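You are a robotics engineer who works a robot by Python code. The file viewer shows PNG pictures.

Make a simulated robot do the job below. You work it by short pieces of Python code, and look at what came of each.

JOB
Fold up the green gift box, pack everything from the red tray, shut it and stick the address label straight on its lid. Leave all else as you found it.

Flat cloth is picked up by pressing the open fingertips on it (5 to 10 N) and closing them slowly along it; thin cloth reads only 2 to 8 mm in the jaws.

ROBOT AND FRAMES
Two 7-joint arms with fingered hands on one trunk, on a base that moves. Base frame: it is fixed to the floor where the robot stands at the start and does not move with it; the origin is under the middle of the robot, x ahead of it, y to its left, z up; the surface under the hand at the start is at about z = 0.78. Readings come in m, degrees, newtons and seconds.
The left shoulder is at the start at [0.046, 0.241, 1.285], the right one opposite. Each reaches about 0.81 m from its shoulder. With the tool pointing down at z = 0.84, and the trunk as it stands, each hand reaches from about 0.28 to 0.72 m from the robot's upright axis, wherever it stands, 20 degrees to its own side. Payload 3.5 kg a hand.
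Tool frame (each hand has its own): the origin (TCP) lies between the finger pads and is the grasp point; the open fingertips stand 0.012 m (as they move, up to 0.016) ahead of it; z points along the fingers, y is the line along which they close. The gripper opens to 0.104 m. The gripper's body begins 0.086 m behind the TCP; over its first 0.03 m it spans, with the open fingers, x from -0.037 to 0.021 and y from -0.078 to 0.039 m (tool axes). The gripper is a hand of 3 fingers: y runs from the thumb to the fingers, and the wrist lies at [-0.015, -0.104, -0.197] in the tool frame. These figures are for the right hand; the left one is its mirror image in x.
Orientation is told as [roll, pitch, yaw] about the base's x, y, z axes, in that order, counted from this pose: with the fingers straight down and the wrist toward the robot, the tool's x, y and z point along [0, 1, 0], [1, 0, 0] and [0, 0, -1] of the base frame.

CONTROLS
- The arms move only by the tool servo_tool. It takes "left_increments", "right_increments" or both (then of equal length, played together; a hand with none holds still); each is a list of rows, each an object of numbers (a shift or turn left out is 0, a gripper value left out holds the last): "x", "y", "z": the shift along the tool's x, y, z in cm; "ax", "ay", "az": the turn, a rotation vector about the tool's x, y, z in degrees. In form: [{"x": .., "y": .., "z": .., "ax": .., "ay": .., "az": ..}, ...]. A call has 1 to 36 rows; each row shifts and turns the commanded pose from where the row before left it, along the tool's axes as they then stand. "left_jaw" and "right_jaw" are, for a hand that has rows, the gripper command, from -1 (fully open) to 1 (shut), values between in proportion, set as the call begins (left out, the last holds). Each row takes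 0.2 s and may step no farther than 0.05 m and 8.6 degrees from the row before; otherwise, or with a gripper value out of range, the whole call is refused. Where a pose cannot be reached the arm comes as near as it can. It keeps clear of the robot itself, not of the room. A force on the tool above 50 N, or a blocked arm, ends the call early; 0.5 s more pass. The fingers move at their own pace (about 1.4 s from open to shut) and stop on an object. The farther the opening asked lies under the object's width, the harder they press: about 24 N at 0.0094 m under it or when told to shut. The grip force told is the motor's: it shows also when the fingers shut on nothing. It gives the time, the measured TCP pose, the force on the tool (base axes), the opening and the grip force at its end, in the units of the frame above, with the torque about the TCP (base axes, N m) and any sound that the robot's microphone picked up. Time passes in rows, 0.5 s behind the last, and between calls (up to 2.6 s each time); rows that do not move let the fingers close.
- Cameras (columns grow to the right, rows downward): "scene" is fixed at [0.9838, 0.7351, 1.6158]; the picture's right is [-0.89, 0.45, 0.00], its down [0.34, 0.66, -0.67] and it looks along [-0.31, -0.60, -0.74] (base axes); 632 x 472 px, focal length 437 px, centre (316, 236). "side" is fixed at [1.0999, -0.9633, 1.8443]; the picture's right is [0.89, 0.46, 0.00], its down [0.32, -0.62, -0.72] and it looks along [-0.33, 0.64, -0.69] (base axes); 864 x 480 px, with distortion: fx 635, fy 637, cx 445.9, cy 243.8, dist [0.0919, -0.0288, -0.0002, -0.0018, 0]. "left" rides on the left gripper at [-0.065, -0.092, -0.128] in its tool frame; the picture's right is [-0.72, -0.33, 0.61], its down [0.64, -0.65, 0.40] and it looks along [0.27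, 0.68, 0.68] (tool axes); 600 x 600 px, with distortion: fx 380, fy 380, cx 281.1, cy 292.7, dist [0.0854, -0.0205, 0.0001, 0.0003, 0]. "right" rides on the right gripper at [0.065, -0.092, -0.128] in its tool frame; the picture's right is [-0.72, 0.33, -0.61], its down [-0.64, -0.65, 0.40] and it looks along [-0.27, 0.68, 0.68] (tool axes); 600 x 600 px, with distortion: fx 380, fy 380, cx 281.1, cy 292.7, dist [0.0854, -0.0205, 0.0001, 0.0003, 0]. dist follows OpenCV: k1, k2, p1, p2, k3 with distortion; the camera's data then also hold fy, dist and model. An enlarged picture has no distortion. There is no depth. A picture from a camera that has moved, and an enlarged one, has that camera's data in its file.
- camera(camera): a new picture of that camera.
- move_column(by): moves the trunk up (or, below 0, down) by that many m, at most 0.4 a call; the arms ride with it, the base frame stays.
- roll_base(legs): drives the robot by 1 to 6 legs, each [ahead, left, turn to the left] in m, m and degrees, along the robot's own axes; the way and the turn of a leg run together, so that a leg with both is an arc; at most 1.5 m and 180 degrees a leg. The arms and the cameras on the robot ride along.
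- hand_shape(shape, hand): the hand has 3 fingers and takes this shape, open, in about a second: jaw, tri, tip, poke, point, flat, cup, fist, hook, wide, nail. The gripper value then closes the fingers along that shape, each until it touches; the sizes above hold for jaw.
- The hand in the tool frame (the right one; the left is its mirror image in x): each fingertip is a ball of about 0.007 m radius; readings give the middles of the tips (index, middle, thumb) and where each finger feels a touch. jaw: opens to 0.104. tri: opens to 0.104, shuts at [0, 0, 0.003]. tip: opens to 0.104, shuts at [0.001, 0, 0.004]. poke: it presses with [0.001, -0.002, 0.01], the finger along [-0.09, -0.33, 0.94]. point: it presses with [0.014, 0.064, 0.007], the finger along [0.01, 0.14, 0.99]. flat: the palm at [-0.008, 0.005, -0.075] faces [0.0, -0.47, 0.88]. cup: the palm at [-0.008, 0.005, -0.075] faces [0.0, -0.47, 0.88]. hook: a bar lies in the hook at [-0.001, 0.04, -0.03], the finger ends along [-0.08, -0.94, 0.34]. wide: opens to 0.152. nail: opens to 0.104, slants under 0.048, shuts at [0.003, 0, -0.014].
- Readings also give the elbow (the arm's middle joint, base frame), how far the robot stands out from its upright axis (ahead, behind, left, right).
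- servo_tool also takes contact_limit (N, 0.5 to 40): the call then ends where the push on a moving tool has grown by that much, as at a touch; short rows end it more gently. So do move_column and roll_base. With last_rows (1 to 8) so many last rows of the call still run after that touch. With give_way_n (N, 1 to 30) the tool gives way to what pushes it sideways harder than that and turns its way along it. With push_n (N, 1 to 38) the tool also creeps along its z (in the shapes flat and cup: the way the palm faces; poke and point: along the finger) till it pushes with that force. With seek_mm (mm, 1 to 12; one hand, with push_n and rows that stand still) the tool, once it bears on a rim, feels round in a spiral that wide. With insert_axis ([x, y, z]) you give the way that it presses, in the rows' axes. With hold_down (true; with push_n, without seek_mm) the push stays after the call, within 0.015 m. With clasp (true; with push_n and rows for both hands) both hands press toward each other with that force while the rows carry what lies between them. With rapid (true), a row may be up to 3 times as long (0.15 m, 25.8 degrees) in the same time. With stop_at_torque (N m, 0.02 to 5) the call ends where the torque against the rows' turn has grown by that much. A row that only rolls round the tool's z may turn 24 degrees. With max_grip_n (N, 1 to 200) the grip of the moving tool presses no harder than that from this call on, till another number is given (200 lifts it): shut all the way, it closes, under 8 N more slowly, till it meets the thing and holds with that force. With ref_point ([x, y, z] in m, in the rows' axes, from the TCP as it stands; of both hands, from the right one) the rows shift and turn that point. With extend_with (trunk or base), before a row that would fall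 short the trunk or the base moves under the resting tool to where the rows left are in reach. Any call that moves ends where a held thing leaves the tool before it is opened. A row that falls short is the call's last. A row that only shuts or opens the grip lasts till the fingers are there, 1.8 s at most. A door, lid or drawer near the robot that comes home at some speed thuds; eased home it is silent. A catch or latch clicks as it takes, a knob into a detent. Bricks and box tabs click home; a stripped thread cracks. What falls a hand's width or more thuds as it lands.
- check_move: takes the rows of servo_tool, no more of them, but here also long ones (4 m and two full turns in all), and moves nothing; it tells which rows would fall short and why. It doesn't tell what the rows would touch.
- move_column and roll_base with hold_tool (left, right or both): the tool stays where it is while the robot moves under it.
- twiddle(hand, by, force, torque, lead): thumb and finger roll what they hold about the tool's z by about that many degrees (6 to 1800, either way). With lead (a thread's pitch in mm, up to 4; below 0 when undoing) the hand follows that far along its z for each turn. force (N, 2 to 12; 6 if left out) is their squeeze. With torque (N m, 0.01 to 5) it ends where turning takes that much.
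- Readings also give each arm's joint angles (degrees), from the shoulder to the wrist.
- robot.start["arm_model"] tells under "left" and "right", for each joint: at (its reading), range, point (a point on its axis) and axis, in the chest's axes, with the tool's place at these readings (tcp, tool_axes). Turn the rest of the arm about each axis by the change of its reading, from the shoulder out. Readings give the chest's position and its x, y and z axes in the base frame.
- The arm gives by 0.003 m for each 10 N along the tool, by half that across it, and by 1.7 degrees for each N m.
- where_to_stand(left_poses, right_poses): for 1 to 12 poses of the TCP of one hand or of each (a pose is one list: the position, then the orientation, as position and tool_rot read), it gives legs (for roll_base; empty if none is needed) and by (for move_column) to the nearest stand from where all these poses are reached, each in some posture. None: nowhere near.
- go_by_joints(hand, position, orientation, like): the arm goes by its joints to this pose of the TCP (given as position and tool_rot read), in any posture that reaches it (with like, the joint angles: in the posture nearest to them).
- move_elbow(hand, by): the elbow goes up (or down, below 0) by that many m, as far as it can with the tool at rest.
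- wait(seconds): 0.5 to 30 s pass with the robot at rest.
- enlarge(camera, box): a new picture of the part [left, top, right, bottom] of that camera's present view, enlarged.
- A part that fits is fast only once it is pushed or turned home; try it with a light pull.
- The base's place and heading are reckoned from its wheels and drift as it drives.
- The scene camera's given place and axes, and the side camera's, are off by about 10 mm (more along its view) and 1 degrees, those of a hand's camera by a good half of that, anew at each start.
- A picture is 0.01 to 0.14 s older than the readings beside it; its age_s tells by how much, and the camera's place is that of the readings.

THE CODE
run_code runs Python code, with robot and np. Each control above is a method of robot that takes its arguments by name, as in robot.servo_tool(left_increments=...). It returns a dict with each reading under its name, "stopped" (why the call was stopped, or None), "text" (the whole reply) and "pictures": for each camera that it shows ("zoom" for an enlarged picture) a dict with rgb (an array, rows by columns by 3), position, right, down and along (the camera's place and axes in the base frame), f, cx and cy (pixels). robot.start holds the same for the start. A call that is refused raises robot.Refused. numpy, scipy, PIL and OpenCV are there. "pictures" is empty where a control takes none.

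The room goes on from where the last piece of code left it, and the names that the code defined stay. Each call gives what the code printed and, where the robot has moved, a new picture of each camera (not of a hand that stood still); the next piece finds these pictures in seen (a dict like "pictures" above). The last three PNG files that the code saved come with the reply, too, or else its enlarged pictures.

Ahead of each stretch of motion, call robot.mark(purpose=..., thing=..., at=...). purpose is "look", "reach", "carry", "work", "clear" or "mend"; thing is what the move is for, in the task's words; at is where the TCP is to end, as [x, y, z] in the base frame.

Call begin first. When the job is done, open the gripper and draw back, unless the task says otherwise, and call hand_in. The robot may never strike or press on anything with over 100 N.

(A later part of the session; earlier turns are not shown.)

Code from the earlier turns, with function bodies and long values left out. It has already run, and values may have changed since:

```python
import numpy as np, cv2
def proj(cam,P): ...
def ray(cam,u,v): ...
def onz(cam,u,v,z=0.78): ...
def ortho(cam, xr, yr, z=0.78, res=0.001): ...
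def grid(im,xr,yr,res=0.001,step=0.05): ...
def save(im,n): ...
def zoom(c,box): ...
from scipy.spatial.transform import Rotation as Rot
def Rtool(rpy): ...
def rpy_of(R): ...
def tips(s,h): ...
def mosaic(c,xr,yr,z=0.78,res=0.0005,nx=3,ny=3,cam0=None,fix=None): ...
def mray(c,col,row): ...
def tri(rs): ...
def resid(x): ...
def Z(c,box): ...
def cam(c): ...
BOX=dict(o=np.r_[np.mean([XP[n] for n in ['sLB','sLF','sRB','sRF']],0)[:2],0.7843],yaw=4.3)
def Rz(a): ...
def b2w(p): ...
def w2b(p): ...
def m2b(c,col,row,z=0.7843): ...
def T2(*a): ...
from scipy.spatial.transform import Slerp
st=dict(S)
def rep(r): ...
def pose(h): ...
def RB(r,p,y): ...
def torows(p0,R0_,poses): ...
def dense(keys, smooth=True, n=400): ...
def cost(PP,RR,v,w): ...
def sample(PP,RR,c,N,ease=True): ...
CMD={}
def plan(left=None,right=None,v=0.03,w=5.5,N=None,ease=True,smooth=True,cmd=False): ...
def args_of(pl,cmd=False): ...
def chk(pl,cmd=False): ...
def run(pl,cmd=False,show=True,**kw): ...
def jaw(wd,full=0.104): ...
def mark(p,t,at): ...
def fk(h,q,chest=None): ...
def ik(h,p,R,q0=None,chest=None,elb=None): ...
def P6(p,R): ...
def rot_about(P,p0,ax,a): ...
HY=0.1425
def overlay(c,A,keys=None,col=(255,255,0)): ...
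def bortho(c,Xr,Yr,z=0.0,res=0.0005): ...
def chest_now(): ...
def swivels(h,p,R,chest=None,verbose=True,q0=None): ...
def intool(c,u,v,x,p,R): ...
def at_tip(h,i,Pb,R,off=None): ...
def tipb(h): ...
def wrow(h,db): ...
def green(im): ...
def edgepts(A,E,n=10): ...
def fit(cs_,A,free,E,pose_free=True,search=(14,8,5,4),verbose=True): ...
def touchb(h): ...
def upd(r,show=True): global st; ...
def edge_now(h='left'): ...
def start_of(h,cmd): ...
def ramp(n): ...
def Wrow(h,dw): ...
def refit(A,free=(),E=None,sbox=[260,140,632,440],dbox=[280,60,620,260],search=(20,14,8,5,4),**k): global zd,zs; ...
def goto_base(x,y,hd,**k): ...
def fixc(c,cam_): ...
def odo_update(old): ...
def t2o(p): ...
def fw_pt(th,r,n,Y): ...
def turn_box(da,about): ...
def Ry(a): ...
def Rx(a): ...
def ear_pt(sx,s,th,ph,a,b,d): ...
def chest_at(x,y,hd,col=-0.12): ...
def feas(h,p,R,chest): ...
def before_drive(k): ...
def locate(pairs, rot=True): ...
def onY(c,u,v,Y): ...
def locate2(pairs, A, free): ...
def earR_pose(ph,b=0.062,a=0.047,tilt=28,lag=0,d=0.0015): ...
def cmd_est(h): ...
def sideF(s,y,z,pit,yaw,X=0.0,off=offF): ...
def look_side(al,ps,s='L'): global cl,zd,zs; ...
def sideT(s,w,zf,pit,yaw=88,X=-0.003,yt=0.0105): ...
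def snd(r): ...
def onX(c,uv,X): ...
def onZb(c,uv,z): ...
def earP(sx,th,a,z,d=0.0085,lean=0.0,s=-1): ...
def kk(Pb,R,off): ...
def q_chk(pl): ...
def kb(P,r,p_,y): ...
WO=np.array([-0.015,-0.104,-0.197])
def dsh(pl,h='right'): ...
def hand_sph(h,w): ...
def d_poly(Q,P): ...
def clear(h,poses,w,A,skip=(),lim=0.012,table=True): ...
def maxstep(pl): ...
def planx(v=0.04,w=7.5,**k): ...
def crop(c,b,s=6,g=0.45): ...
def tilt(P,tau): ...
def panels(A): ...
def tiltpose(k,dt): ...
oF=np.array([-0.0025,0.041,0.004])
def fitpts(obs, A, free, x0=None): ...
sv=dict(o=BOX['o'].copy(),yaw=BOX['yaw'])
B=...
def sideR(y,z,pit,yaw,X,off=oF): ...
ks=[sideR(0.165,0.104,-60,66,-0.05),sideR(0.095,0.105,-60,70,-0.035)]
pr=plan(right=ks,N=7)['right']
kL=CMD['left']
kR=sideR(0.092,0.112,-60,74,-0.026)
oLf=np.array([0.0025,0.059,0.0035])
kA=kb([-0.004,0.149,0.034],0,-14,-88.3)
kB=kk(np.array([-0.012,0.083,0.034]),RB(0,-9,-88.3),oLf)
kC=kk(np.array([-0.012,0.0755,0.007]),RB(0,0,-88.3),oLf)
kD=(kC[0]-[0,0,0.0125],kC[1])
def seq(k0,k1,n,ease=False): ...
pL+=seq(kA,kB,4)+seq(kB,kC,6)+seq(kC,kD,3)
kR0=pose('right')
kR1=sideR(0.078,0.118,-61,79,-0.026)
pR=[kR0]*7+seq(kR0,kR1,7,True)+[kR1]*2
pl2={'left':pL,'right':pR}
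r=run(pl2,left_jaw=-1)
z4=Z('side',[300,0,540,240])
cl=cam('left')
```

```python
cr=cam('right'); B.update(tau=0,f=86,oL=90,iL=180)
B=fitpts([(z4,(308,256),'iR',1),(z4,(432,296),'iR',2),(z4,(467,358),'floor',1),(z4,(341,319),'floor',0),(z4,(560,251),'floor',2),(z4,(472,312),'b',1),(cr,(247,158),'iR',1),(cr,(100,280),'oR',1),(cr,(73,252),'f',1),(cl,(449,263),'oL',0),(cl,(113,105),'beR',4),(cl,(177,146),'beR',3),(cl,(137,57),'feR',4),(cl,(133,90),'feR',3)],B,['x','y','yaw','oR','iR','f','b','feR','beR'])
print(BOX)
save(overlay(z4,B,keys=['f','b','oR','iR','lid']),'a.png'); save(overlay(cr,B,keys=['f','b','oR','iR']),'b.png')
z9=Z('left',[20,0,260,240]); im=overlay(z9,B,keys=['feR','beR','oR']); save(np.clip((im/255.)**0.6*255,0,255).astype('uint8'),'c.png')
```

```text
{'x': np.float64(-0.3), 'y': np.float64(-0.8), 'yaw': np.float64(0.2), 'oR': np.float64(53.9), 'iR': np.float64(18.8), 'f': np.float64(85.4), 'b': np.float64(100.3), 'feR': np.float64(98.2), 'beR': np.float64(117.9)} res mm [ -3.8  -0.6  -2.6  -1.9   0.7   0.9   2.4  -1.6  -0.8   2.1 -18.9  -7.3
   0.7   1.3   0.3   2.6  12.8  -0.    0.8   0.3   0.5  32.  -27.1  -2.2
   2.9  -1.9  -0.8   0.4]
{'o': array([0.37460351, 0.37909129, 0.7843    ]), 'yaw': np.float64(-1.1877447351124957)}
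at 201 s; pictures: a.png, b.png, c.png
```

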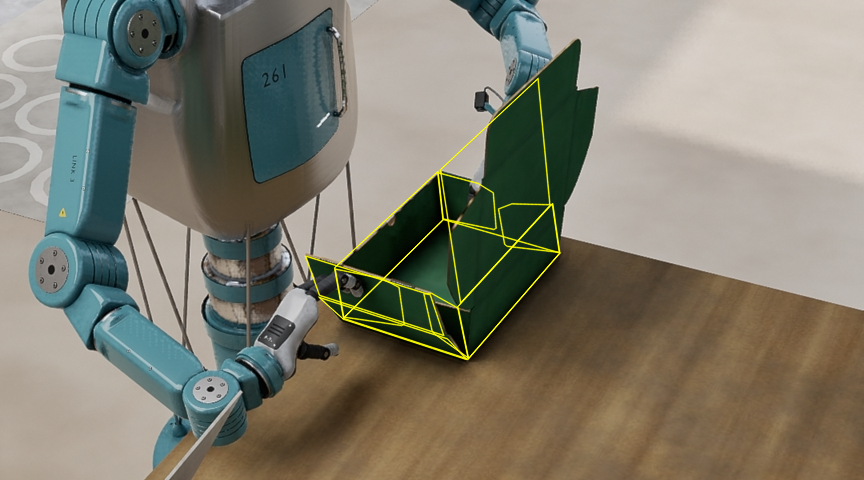

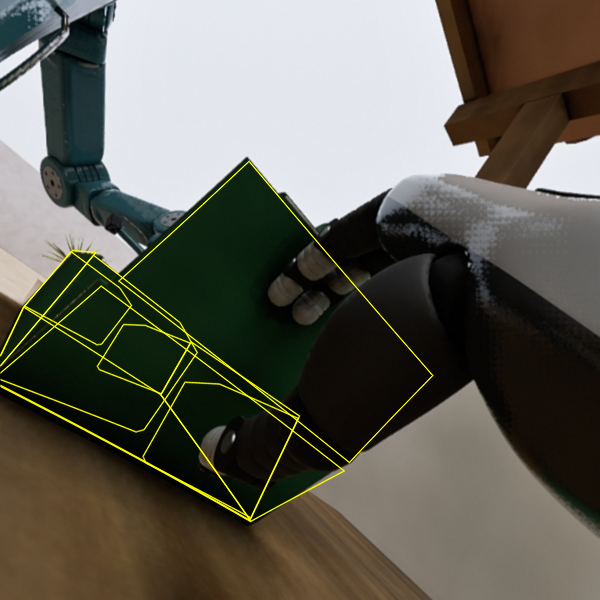

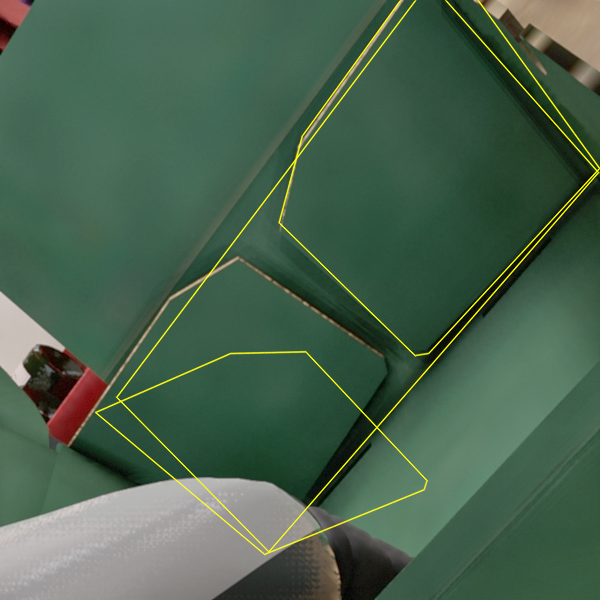

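```python
B.update(b=84,beR=87,feR=90)
B=fitpts([(z4,(308,256),'iR',1),(z4,(432,296),'iR',2),(z4,(467,358),'floor',1),(z4,(341,319),'floor',0),(z4,(560,251),'floor',2),(z4,(472,312),'b',1),(cr,(247,158),'iR',1),(cr,(100,280),'oR',1),(cr,(73,252),'f',1),(cl,(449,263),'oL',0),(z9,(238,258),'beR',3),(z9,(170,299),'beR',4),(z9,(70,445),'beR',5),(z9,(385,357),'beR',2),(z9,(281,222),'feR',3),(z9,(302,136),'feR',4)],B,['x','y','yaw','oR','iR','f','b','feR','beR'])
print(BOX, panels(B)['feR'].round(3), panels(B)['beR'].round(3))
im=overlay(z9,B,keys=['feR','beR','slot']); save(np.clip((im/255.)**0.6*255,0,255).astype('uint8'),'c.png')
z10=Z('right',[0,220,200,420]); im=overlay(z10,B,keys=['feR']); save(np.clip((im/255.)**0.5*255,0,255).astype('uint8'),'b.png')
```

```text
{'x': np.float64(-0.2), 'y': np.float64(-0.6), 'yaw': np.float64(-0.1), 'oR': np.float64(54.4), 'iR': np.float64(17.5), 'f': np.float64(85.3), 'b': np.float64(85.9), 'feR': np.float64(100.1), 'beR': np.float64(81.9)} res mm [-4.7 -0.6 -3.8 -1.7 -0.1  1.2  1.8 -1.6 -1.1  2.5 -2.1 -2.4  0.6  0.5
  0.1  1.8 12.2 -0.4  0.5  0.2 -0.4  0.   0.5 -0.5 -2.5  1.2 -1.1  1.4
 -0.1 -0.   0.5 -0.5]
{'o': array([0.3743902 , 0.37854026, 0.7843    ]), 'yaw': np.float64(-1.31457679226944)} [[-0.098 -0.14   0.001]
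 [-0.012 -0.125  0.009]
 [-0.009 -0.124  0.012]
 [-0.013 -0.124  0.07 ]
 [-0.038 -0.128  0.079]
 [-0.104 -0.14   0.078]] [[ 0.098 -0.14   0.001]
 [ 0.012 -0.152  0.008]
 [ 0.008 -0.153  0.011]
 [ 0.012 -0.153  0.069]
 [ 0.037 -0.149  0.078]
 [ 0.103 -0.14   0.078]]
at 201 s; pictures: c.png, b.png
```

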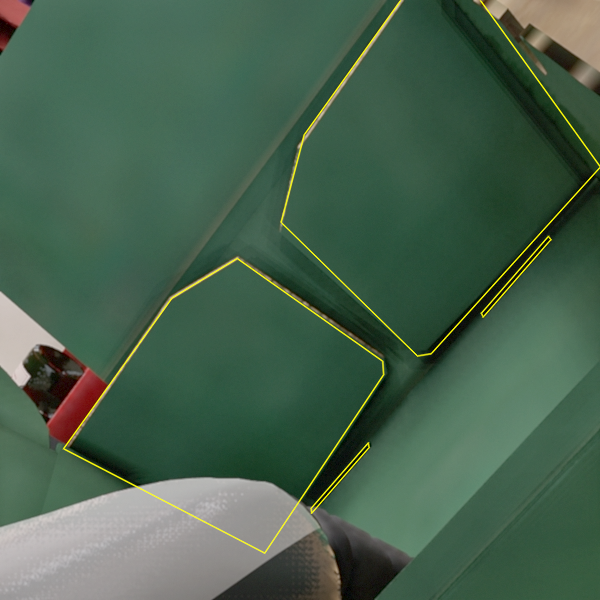

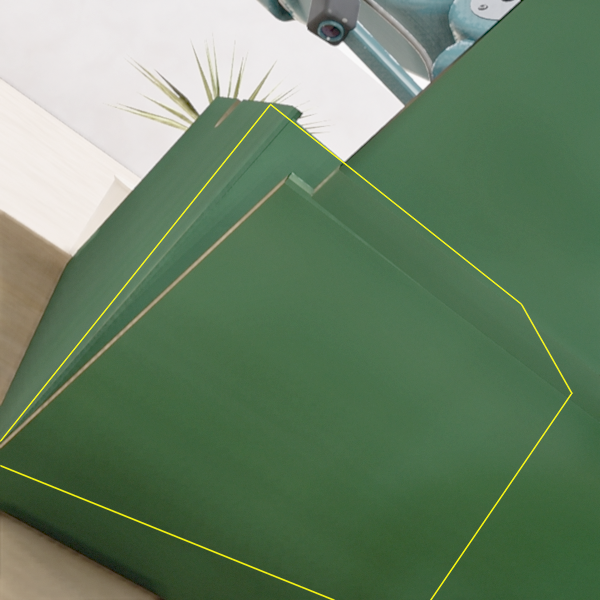

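```python
B=fitpts([(z4,(308,256),'iR',1),(z4,(432,296),'iR',2),(z4,(467,358),'floor',1),(z4,(341,319),'floor',0),(z4,(560,251),'floor',2),(z4,(472,312),'b',1),(cr,(247,158),'iR',1),(z10,(290,175),'oR',1),(z10,(298,108),'f',1),(cl,(449,263),'oL',0),(z9,(238,258),'beR',3),(z9,(170,299),'beR',4),(z9,(70,445),'beR',5),(z9,(385,357),'beR',2),(z9,(281,222),'feR',3),(z9,(302,136),'feR',4),(z9,(415,362),'feR',2)],B,['x','y','yaw','oR','iR','f','b','feR','beR'])
print(BOX, panels(B)['feR'].round(3))
z11=Z('left',[100,0,330,230]); save(np.clip((z11['rgb']/255.)**0.45*255,0,255).astype('uint8'),'c.png')
z12=Z('side',[380,110,450,180]); save(np.clip((z12['rgb']/255.)**0.55*255,0,255).astype('uint8'),'b.png')
```

```text
{'x': np.float64(0.3), 'y': np.float64(-0.5), 'yaw': np.float64(0.1), 'oR': np.float64(53.0), 'iR': np.float64(21.2), 'f': np.float64(85.8), 'b': np.float64(86.1), 'feR': np.float64(99.2), 'beR': np.float64(81.2)} res mm [-3.7 -0.7 -2.7 -1.9  0.2  1.5  1.9 -1.1 -1.1  2.8 -2.  -2.1  0.5  1.4
  0.3  4.1 -2.8 -1.5 -0.  -0.1 -0.4  0.1  0.6 -0.5 -2.6  1.2 -1.4  1.5
 -0.3  1.   0.1  0.7  0.6 -1.9]
{'o': array([0.37471934, 0.37801794, 0.7843    ]), 'yaw': np.float64(-1.2356121349082931)} [[-0.098 -0.14   0.001]
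 [-0.012 -0.126  0.008]
 [-0.008 -0.125  0.011]
 [-0.013 -0.125  0.069]
 [-0.037 -0.129  0.078]
 [-0.103 -0.14   0.078]]
at 201 s; pictures: c.png, b.png
```

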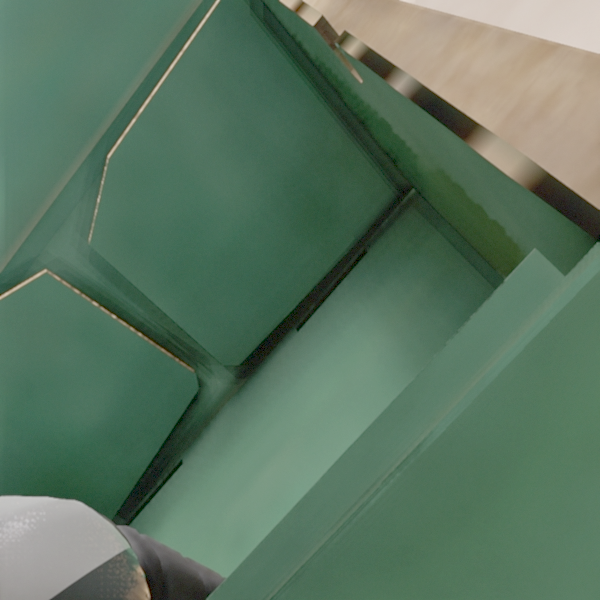

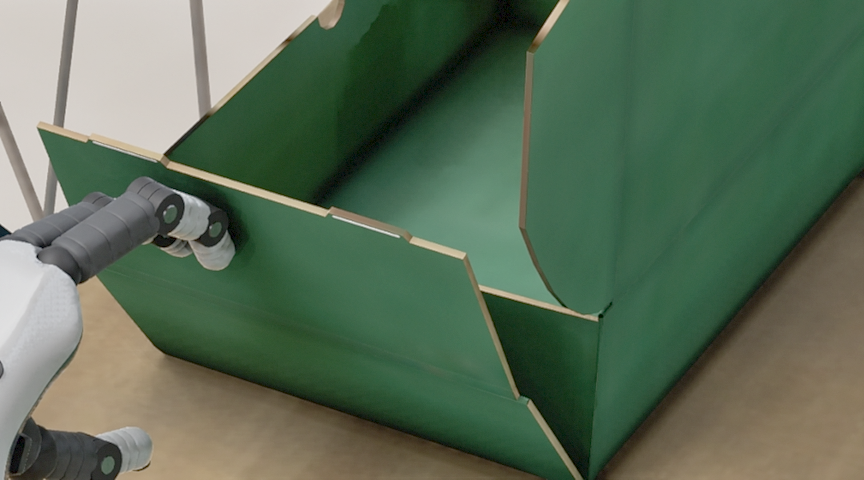

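```python
A=dict(B); A.update(feR=93,beR=85)
X0=-0.024
ks=[sideR(0.046,0.132,-61,84,X0),sideR(0.016,0.135,-60,87,X0),sideR(-0.010,0.137,-59,88,X0),sideR(-0.032,0.1385,-57,88,X0),sideR(-0.046,0.122,-42,88,X0),sideR(-0.058,0.10,-28,88,X0),sideR(-0.065,0.079,-15,88,X0)]
pl=planx(right=ks,v=0.012,w=4.2); print(len(pl['right']),q_chk(pl),dsh(pl))
mark('work','right side wall of the gift box',ks[-1][0])
r=run(pl,contact_limit=12)
print(snd(r),tipb('right'),touchb('right'),tipb('left'))
A.update(oR=90,iR=105)
cr=cam('right'); save(overlay(cr,A,keys=['oR','iR']),'b.png')
z9=Z('left',[20,0,260,240]); im=overlay(z9,A,keys=['feR','beR','slot']); save(np.clip((im/255.)**0.5*255,0,255).astype('uint8'),'c.png')
```

```text
19 every row is in reach [0.493 0.492 0.491 0.49  0.486 0.482 0.476 0.469 0.458 0.443 0.431 0.419
 0.409 0.401 0.394 0.389 0.385 0.382 0.379]
t 207.3 stopped: None
  left [0.3644, 0.5107, 0.791] box [-0.0132  0.1324  0.0067] [1.0, -2.2, -90.3] F [-1.1, 2.0, 17.4] w 0.1033 g 0.1 q [43.2, 44.4, -55.3, 112.5, 73.3, -60.8, -35.7]
  right [0.3448, 0.2599, 0.8574] box [-0.0274 -0.1187  0.0731] [-0.4, -15.5, 87.0] F [-0.5, -0.2, 1.6] w 0.0679 g 0.1 q [31.3, 42.6, -27.0, 110.5, 92.6, -76.0, -56.2]
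   left_touch [None, [0.0081, 0.062, 0.0107], None]
   right_touch [None, [-0.0107, 0.0399, 0.0116], None]
   right joints allow a turn about the tool's z of [120.0, -160.0]
[] [[-0.0321 -0.0791  0.0808]
 [-0.0148 -0.0792  0.0802]
 [-0.0281 -0.1585  0.0591]] [None, array([-0.0153, -0.0776,  0.0727]), None] [[-0.0173  0.0745  0.0067]
 [-0.001   0.0721  0.0062]
 [-0.014   0.1906  0.0034]]
at 207 s; pictures: scene, right, side, b.png, c.png
```

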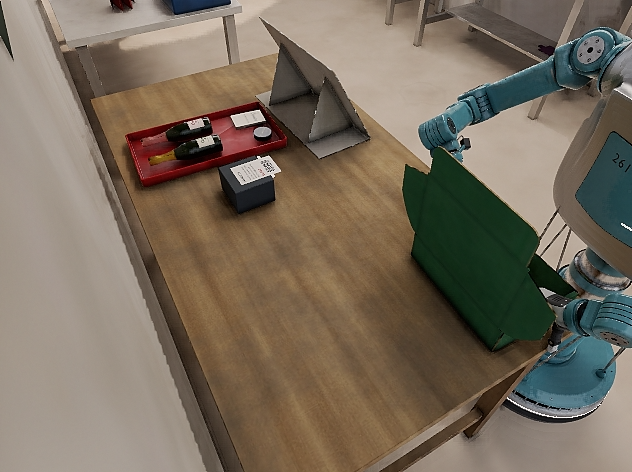

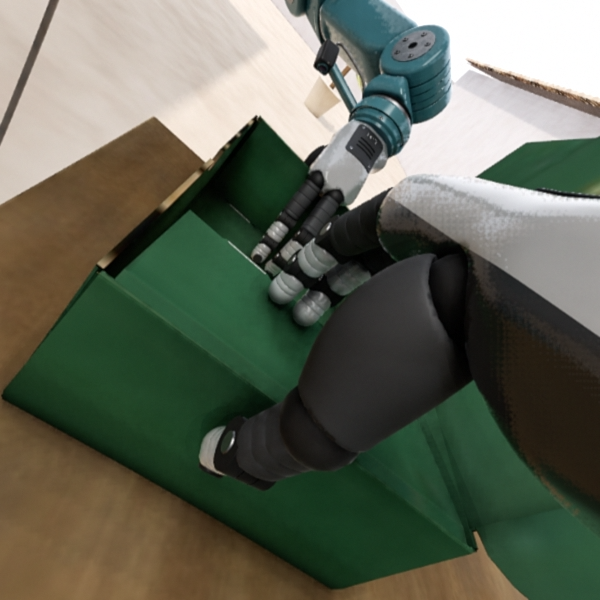

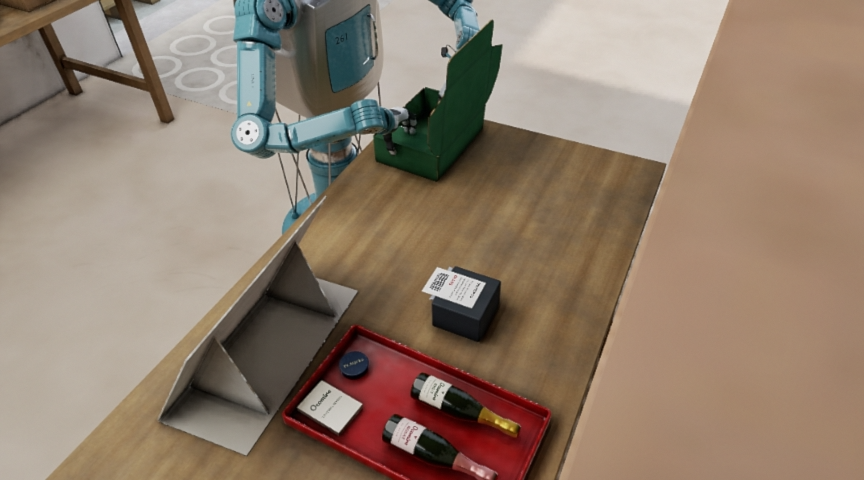

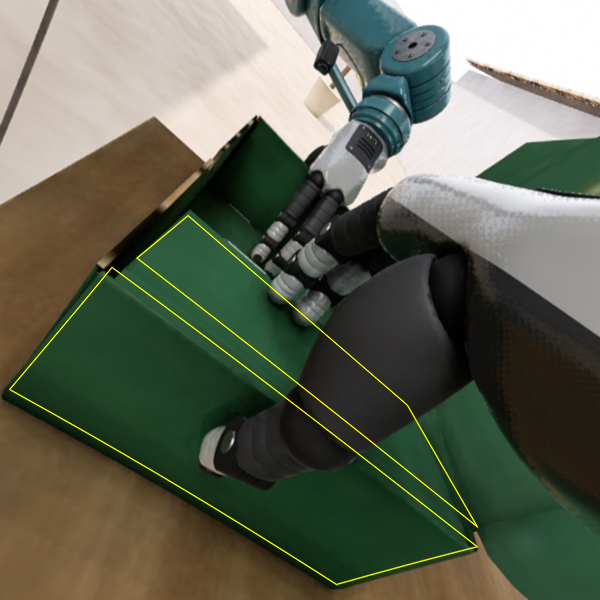

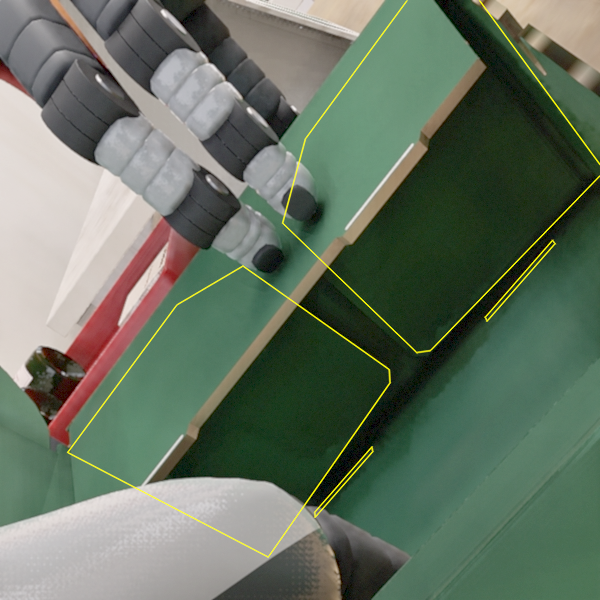

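```python
ks=[sideT(-1,0.054,0.073,-13,X=-0.026,yt=0.0115),sideT(-1,0.044,0.057,-8,X=-0.026,yt=0.012),sideT(-1,0.042,0.04,-3,X=-0.026,yt=0.0125),sideT(-1,0.042,0.023,1,X=-0.026,yt=0.0125)]
pl=plan(right=ks,N=8); print(q_chk(pl),w2b(ks[-1][0]))
mark('work','right inner wall, tabs into their slots',sideT(-1,0.006,0.02,0,X=-0.026)[0])
r=run(pl,right_jaw=jaw(0.046))
print(snd(r),tipb('right'),touchb('right'),st['right_fingertips'])
z9=Z('left',[100,0,300,200]); save(np.clip((z9['rgb']/255.)**0.5*255,0,255).astype('uint8'),'c.png')
```

```text
every row is in reach [-0.02500369 -0.12646937  0.02649694]
t 209.4 stopped: None
  left [0.3648, 0.5105, 0.7912] box [-0.0128  0.1322  0.0069] [1.0, -2.2, -90.2] F [0.3, 2.0, 17.5] w 0.1035 g 0.0 q [43.2, 44.4, -55.2, 112.5, 73.3, -60.8, -35.7]
  right [0.3477, 0.2528, 0.8112] box [-0.0243 -0.1258  0.0269] [0.1, 1.0, 86.7] F [0.1, 1.1, 2.7] w 0.046 g 0.0 q [36.9, 40.1, -37.6, 109.9, 76.3, -80.3, -48.0]
   left_touch [None, [0.0072, 0.0624, 0.0111], None]
   right_touch [[0.0054, 0.0259, 0.0084], [-0.0108, 0.0256, 0.0068], None]
   right joints allow a turn about the tool's z of [140.0, -160.0]
[] [[-0.0291 -0.0953  0.0212]
 [-0.0126 -0.0947  0.0223]
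 [-0.0249 -0.1563  0.0241]] [array([-0.0288, -0.0998,  0.0181]), array([-0.0126, -0.1007,  0.0196]), None] [[0.0059, 0.0304, 0.0052], [-0.0106, 0.0315, 0.004], [-0.0005, -0.0305, 0.0033]]
at 209 s; pictures: scene, right, side, c.png
```

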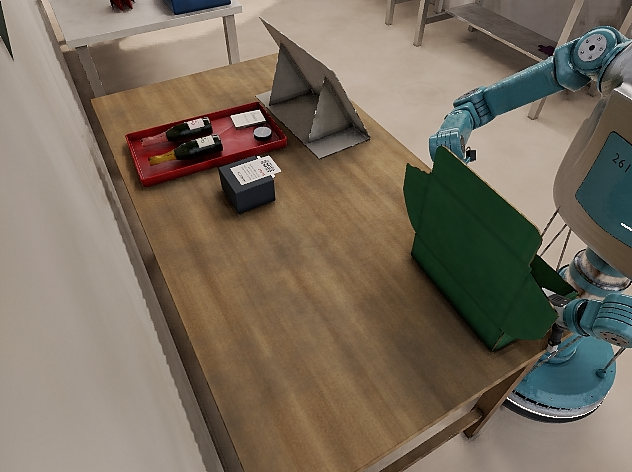

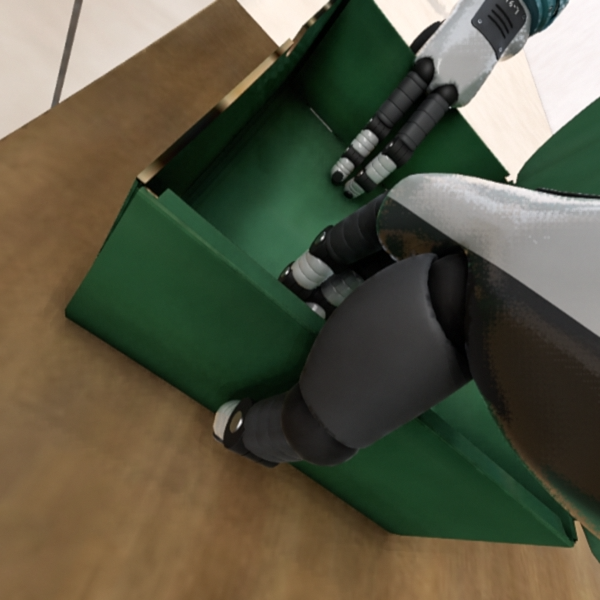

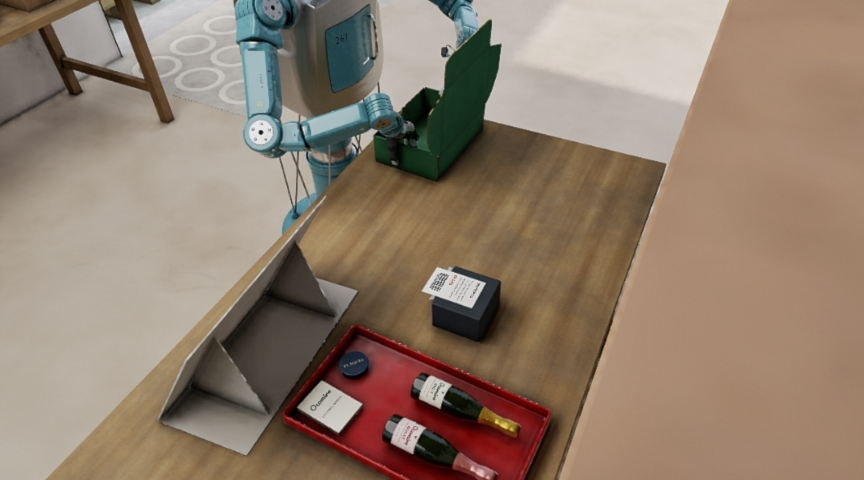

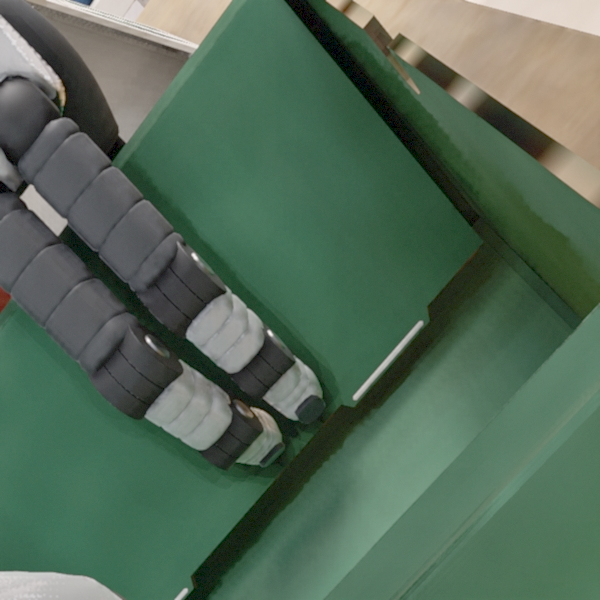

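```python
k=kb([-0.0245,-0.1402,0.0225],0,-3,88.5)
pl=plan(right=[k],N=2,ease=False); a=args_of(pl); a['right_increments']+=[{},{},{}]
r=robot.servo_tool(right_jaw=1,**a); upd(r)
print(snd(r),tipb('right'),touchb('right'),st['right_fingertips'])
z9=Z('left',[120,20,280,180]); save(np.clip((z9['rgb']/255.)**0.45*255,0,255).astype('uint8'),'c.png')
```

```text
t 210.9 stopped: None
  left [0.3645, 0.5104, 0.7913] box [-0.0131  0.1321  0.007 ] [1.0, -2.2, -90.3] F [0.0, 2.1, 16.9] w 0.1035 g 0.1 q [43.2, 44.4, -55.3, 112.5, 73.3, -60.8, -35.8]
  right [0.3463, 0.2368, 0.8078] box [-0.0254 -0.1418  0.0235] [-0.1, -3.0, 87.4] F [1.3, 1.4, -0.4] w 0.039 g 0.0 q [33.9, 42.5, -34.4, 107.8, 81.8, -77.8, -54.8]
   left_mean force [-0.63, 1.9, 17.52]
   left_touch [None, [0.0073, 0.0615, 0.011], None]
   right_mean force [0.5, 2.15, 0.13]
   right_touch [[0.0065, 0.0278, 0.0064], [-0.0108, 0.0285, 0.0061], None]
   right joints allow a turn about the tool's z of [150.0, -160.0]
[] [[-0.0306 -0.1087  0.0211]
 [-0.0142 -0.1071  0.0204]
 [-0.0271 -0.1598  0.0204]] [array([-0.0312, -0.1136,  0.0186]), array([-0.0139, -0.1133,  0.0189]), None] [[0.006, 0.0328, 0.0041], [-0.0103, 0.0347, 0.0049], [0.0013, -0.0182, 0.0021]]
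at 211 s; pictures: scene, right, side, c.png
```

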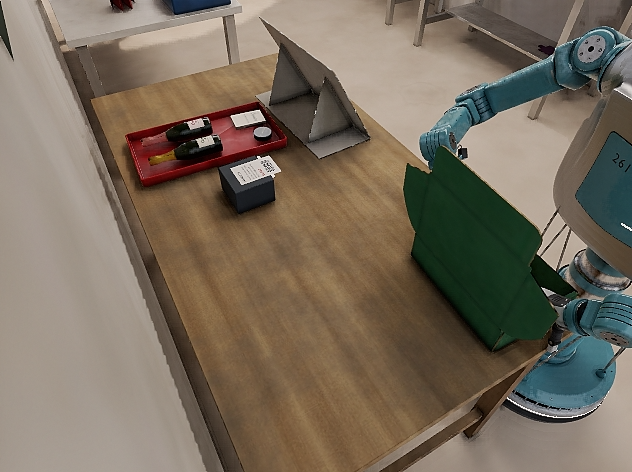

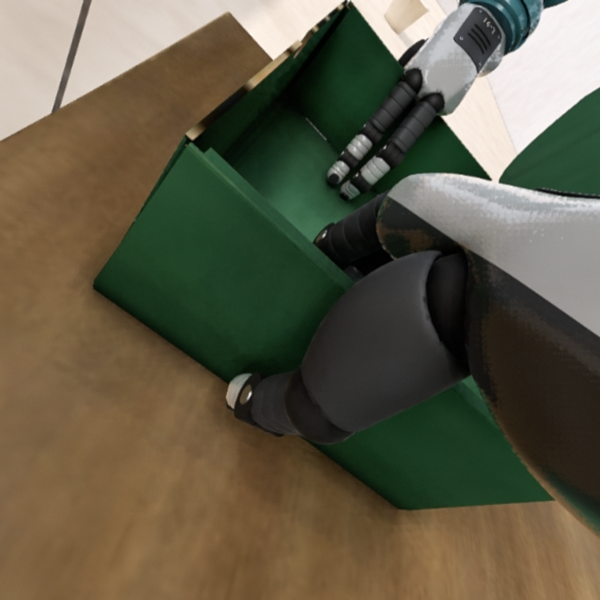

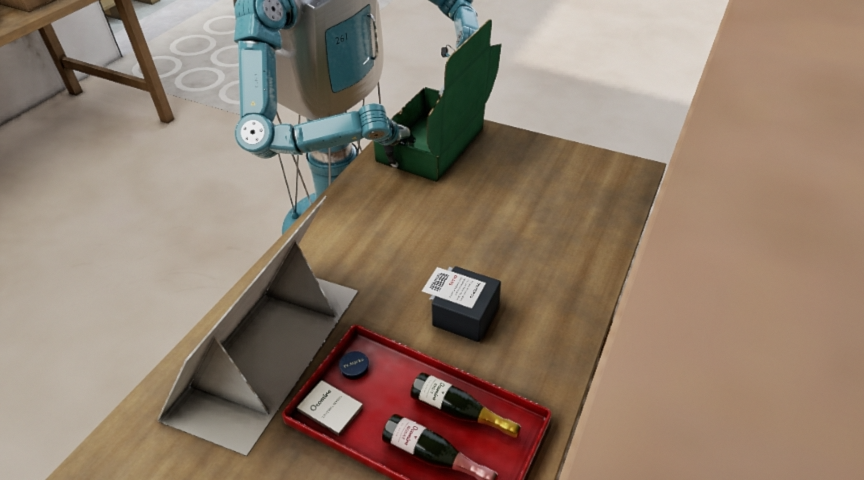

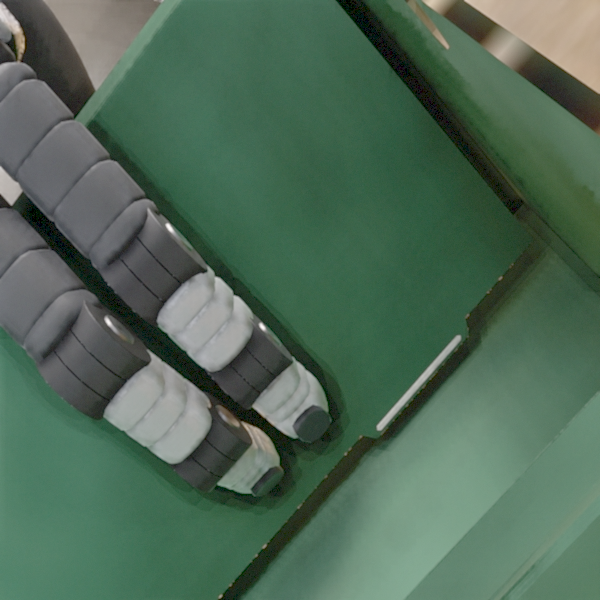

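```python
r=robot.servo_tool(right_increments=[{},{},{}],right_jaw=1,max_grip_n=200); upd(r)
print(snd(r),tipb('right'),touchb('right'),st['right_fingertips'])
z9=Z('left',[120,20,280,180]); save(np.clip((z9['rgb']/255.)**0.45*255,0,255).astype('uint8'),'c.png')
```

```text
t 212.5 stopped: None
  left [0.3648, 0.5105, 0.7913] box [-0.0128  0.1322  0.007 ] [1.0, -2.2, -90.2] F [0.6, 1.6, 17.7] w 0.1032 g 0.1 q [43.2, 44.4, -55.2, 112.5, 73.3, -60.8, -35.7]
  right [0.3463, 0.2355, 0.805] box [-0.0253 -0.1431  0.0207] [0.0, -3.1, 87.4] F [0.2, -4.1, 0.1] w 0.0292 g 23.9 q [33.8, 42.6, -34.3, 107.6, 81.8, -77.8, -55.1]
   left_mean force [-0.3, 1.31, 17.77]
   left_touch [None, [0.0068, 0.0611, 0.0108], None]
   right_mean force [-0.01, -1.07, 0.12]
   right_touch [[0.005, 0.0228, 0.0041], [-0.0114, 0.0231, 0.0031], [-0.0001, -0.0037, 0.0021]]
   right joints allow a turn about the tool's z of [150.0, -160.0]
[] [[-0.0298 -0.1154  0.0193]
 [-0.0137 -0.1153  0.019 ]
 [-0.0257 -0.1513  0.0185]] [array([-0.0298, -0.12  ,  0.0178]), array([-0.0134, -0.1201,  0.0189]), array([-0.0253, -0.1467,  0.0184])] [[0.0051, 0.0275, 0.0029], [-0.011, 0.0279, 0.0032], [0.0002, -0.0083, 0.0018]]
at 213 s; pictures: scene, right, side, c.png
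```

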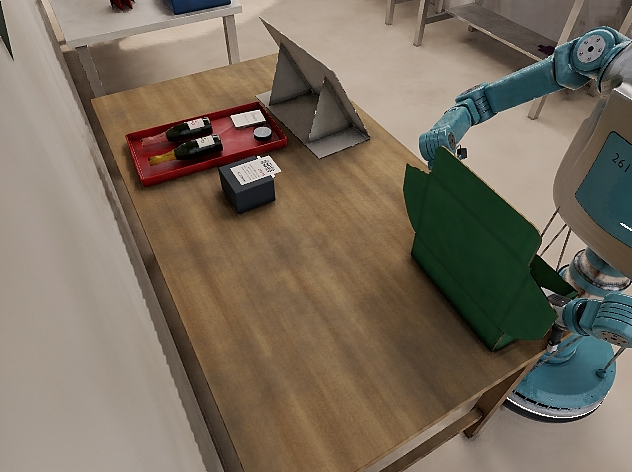

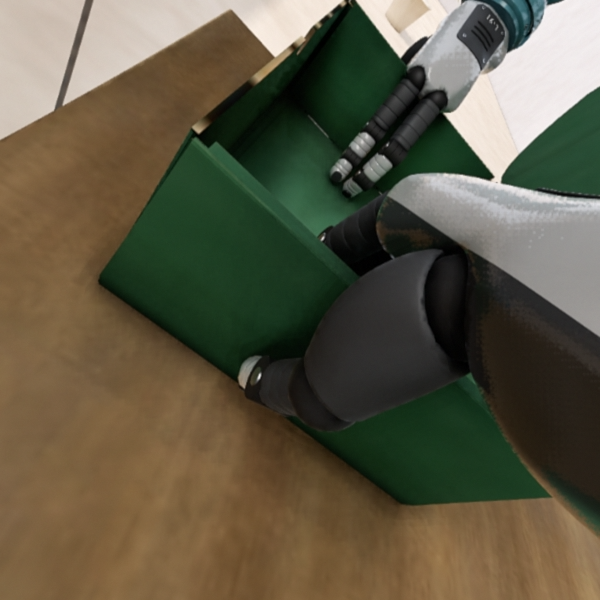

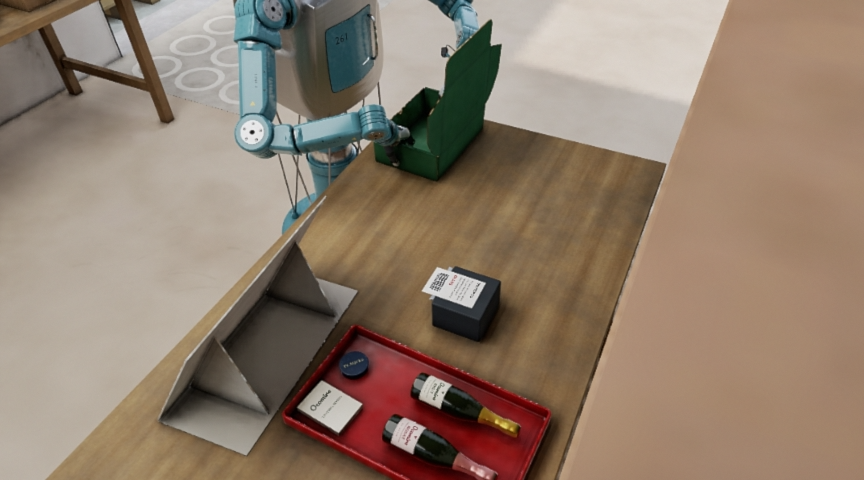

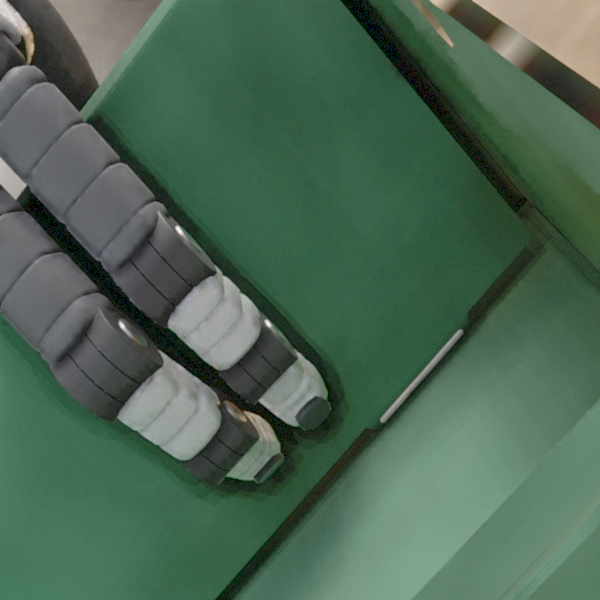

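```python
R=RB(0,-9.5,88.6); k=(b2w([-0.0257,-0.1525,0.0187])-R@np.array([0,-0.0083,0.0018]),R); print(w2b(k[0]))
pl=plan(right=[k],N=3,ease=False); a=args_of(pl); a['right_increments']+=[{},{},{}]
r=robot.servo_tool(**a); upd(r)
print(snd(r),tipb('right'),touchb('right'),st['right_fingertips'])
z9=Z('left',[120,20,280,180]); save(np.clip((z9['rgb']/255.)**0.45*255,0,255).astype('uint8'),'c.png')
```

```text
[-0.02550725 -0.14461327  0.02184521]
t 214.1 stopped: None
  left [0.3647, 0.5108, 0.7914] box [-0.0129  0.1325  0.0071] [1.0, -2.2, -90.3] F [-0.1, 2.6, 18.3] w 0.1038 g 0.1 q [43.2, 44.4, -55.2, 112.5, 73.3, -60.8, -35.7]
  right [0.3472, 0.2312, 0.8049] box [-0.0243 -0.1474  0.0206] [0.2, -9.0, 87.2] F [-1.4, -6.6, -0.8] w 0.0256 g 23.4 q [30.8, 43.3, -31.0, 104.8, 88.0, -75.6, -61.2]
   left_mean force [-0.9, 2.26, 17.71]
   left_touch [None, [0.0069, 0.0621, 0.0106], None]
   right_mean force [-0.61, -5.93, -0.08]
   right_touch [[0.0069, 0.0198, 0.0024], [-0.0107, 0.0197, 0.0031], [0.0, -0.0008, 0.0015]]
   right joints allow a turn about the tool's z of [140.0, -150.0]
[] [[-0.0296 -0.1233  0.0213]
 [-0.0127 -0.1221  0.022 ]
 [-0.0244 -0.153   0.0185]] [array([-0.0307, -0.1273,  0.0214]), array([-0.0131, -0.1277,  0.0206]), array([-0.0244, -0.1479,  0.019 ])] [[0.0059, 0.0237, 0.0031], [-0.011, 0.0255, 0.0026], [-0.0001, -0.0059, 0.0012]]
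at 214 s; pictures: scene, right, side, c.png
```

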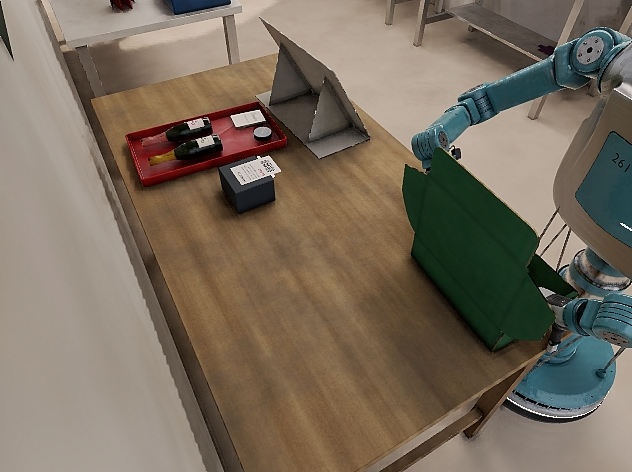

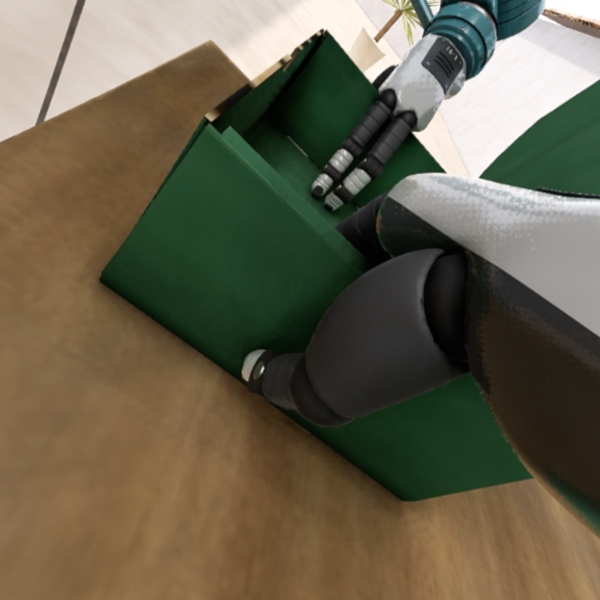

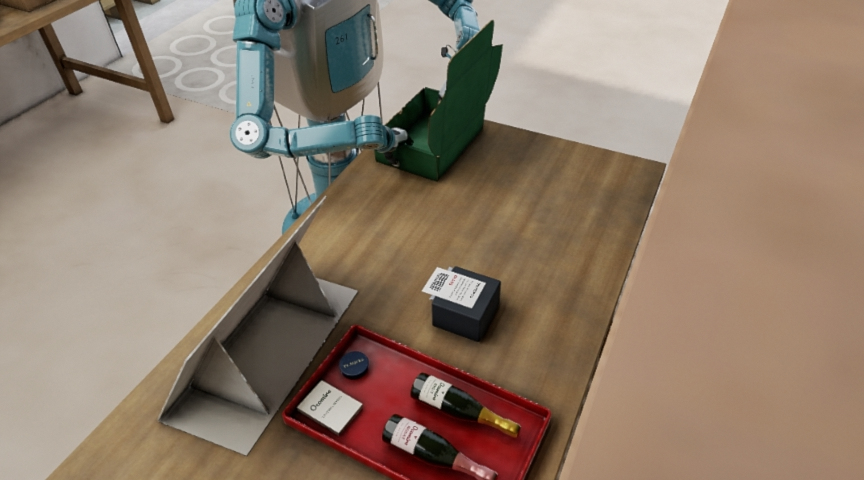

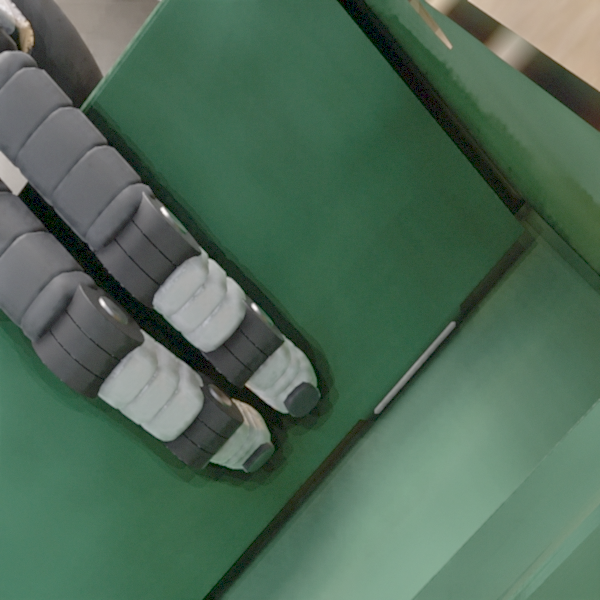

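```python
rows=[wrow('right',[0,-0.0045,0]),wrow('right',[0,-0.0035,0]),wrow('right',[0,-0.003,-0.0005]),{},{}]
r=robot.servo_tool(right_increments=rows); upd(r)
print(snd(r),tipb('right'),touchb('right'),st['right_fingertips'],st['right_wrist_torque'])
z9=Z('left',[120,20,280,180]); save(np.clip((z9['rgb']/255.)**0.45*255,0,255).astype('uint8'),'c.png')
```

```text
t 216.2 stopped: None
  left [0.3648, 0.5103, 0.7916] box [-0.0128  0.132   0.0073] [0.9, -2.5, -90.3] F [0.4, 1.0, 18.4] w 0.1038 g 0.0 q [43.2, 44.4, -55.2, 112.5, 73.4, -60.7, -35.8]
  right [0.3472, 0.2248, 0.8077] box [-0.0242 -0.1538  0.0234] [0.1, -9.4, 87.2] F [-0.7, -1.5, -0.9] w 0.0125 g 24.0 q [30.5, 44.2, -30.1, 104.5, 89.4, -75.9, -62.4]
   left_mean force [-0.86, 1.64, 18.22]
   left_touch [None, [0.0064, 0.0632, 0.0108], None]
   right_mean force [-0.12, 0.65, 0.04]
   right_touch [[0.0065, 0.0141, 0.002], [-0.0116, 0.0148, 0.0022], [0.0011, 0.0047, 0.0022]]
   right joints allow a turn about the tool's z of [140.0, -150.0]
[] [[-0.0307 -0.1361  0.0233]
 [-0.0123 -0.1338  0.0246]
 [-0.0239 -0.1534  0.0228]] [array([-0.0303, -0.1394,  0.0237]), array([-0.0122, -0.1391,  0.0236]), array([-0.0252, -0.1488,  0.022 ])] [[0.007, 0.0172, 0.003], [-0.0114, 0.0202, 0.0021], [-0.0003, 0.0003, 0.0007]] [-0.16, -0.02, 0.01]
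at 216 s; pictures: scene, right, side, c.png
```

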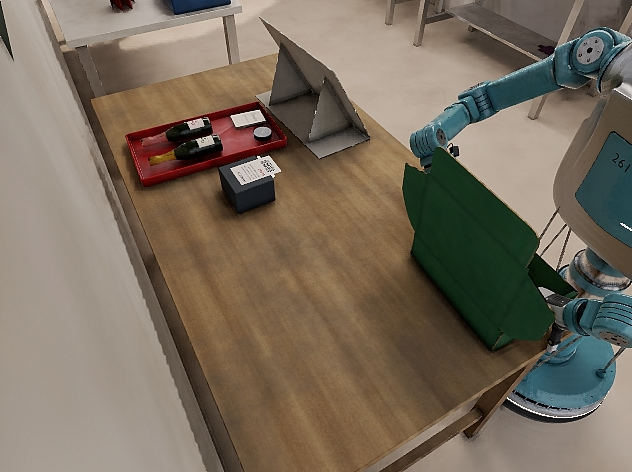

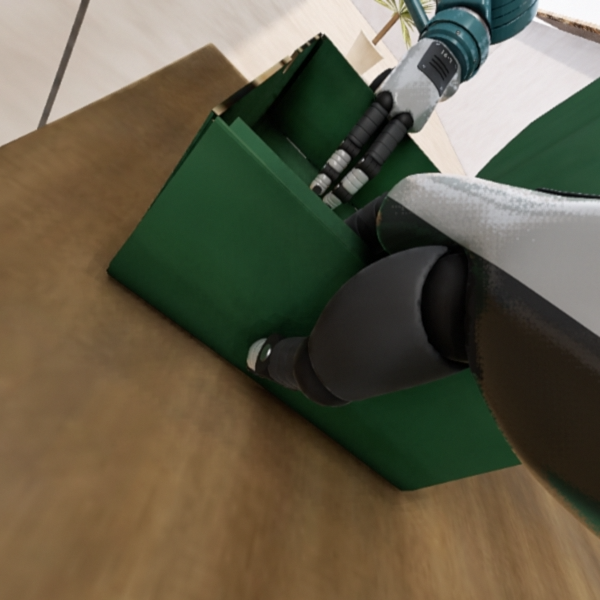

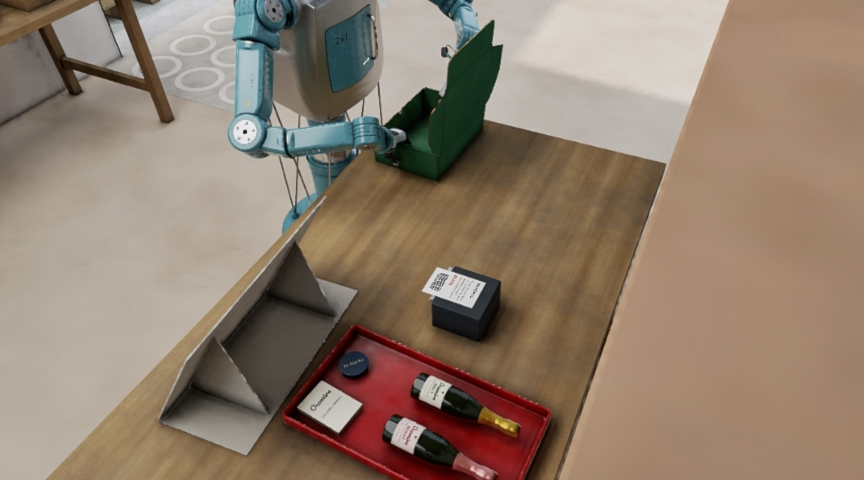

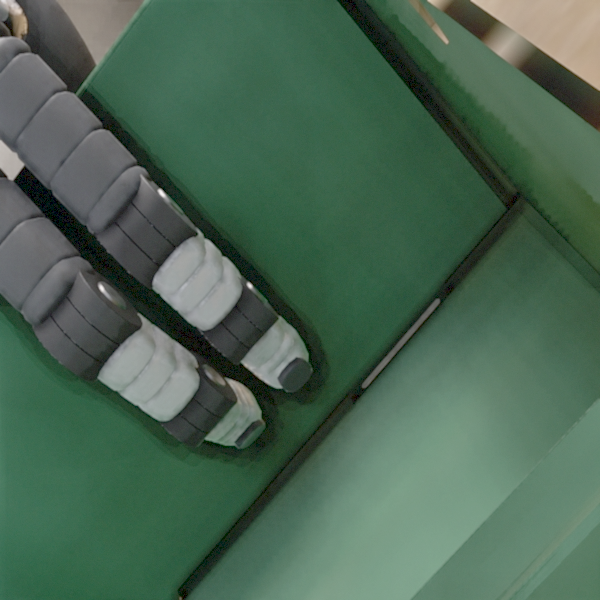

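```python
k=kb([-0.0242,-0.1545,-0.0005],0,-11.5,88.5)
pl=plan(right=[k],N=6,ease=False); a=args_of(pl); a['right_increments']=[{}]+a['right_increments']+[{}]
r=robot.servo_tool(max_grip_n=4,**a); upd(r)
print(snd(r),tipb('right'),touchb('right'),st['right_fingertips'],st['right_wrist_torque'])
z9=Z('left',[120,20,280,180]); save(np.clip((z9['rgb']/255.)**0.45*255,0,255).astype('uint8'),'c.png')
```

```text
t 218.1 stopped: None
  left [0.3627, 0.5104, 0.7916] box [-0.0149  0.1321  0.0073] [1.0, -2.4, -90.2] F [0.5, -2.2, 15.5] w 0.1038 g 0.0 q [43.2, 44.2, -55.3, 112.4, 73.2, -60.7, -35.7]
  right [0.3481, 0.2265, 0.7951] box [-0.0233 -0.1521  0.0108] [-0.4, -11.1, 87.4] F [-0.7, 6.6, 18.0] w 0.0134 g 4.2 q [28.8, 43.5, -29.8, 102.1, 90.3, -74.2, -66.3]
   left_touch [None, [0.0068, 0.0626, 0.0113], None]
   right_touch [[0.01, 0.0255, -0.0676], None, [0.0, 0.0016, 0.0037]]
   right joints allow a turn about the tool's z of [160.0, -150.0]
   heard click, click
['heard: click, click'] [[-0.0286 -0.132   0.0116]
 [-0.0115 -0.1321  0.0127]
 [-0.023  -0.1543  0.0073]] [array([-0.0335, -0.1398,  0.082 ]), None, array([-0.0233, -0.1498,  0.0075])] [[0.0058, 0.0197, 0.003], [-0.0114, 0.0202, 0.0021], [-0.0004, -0.0029, 0.003]] [-0.54, 0.12, -0.09]
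at 218 s; pictures: scene, right, side, c.png
```

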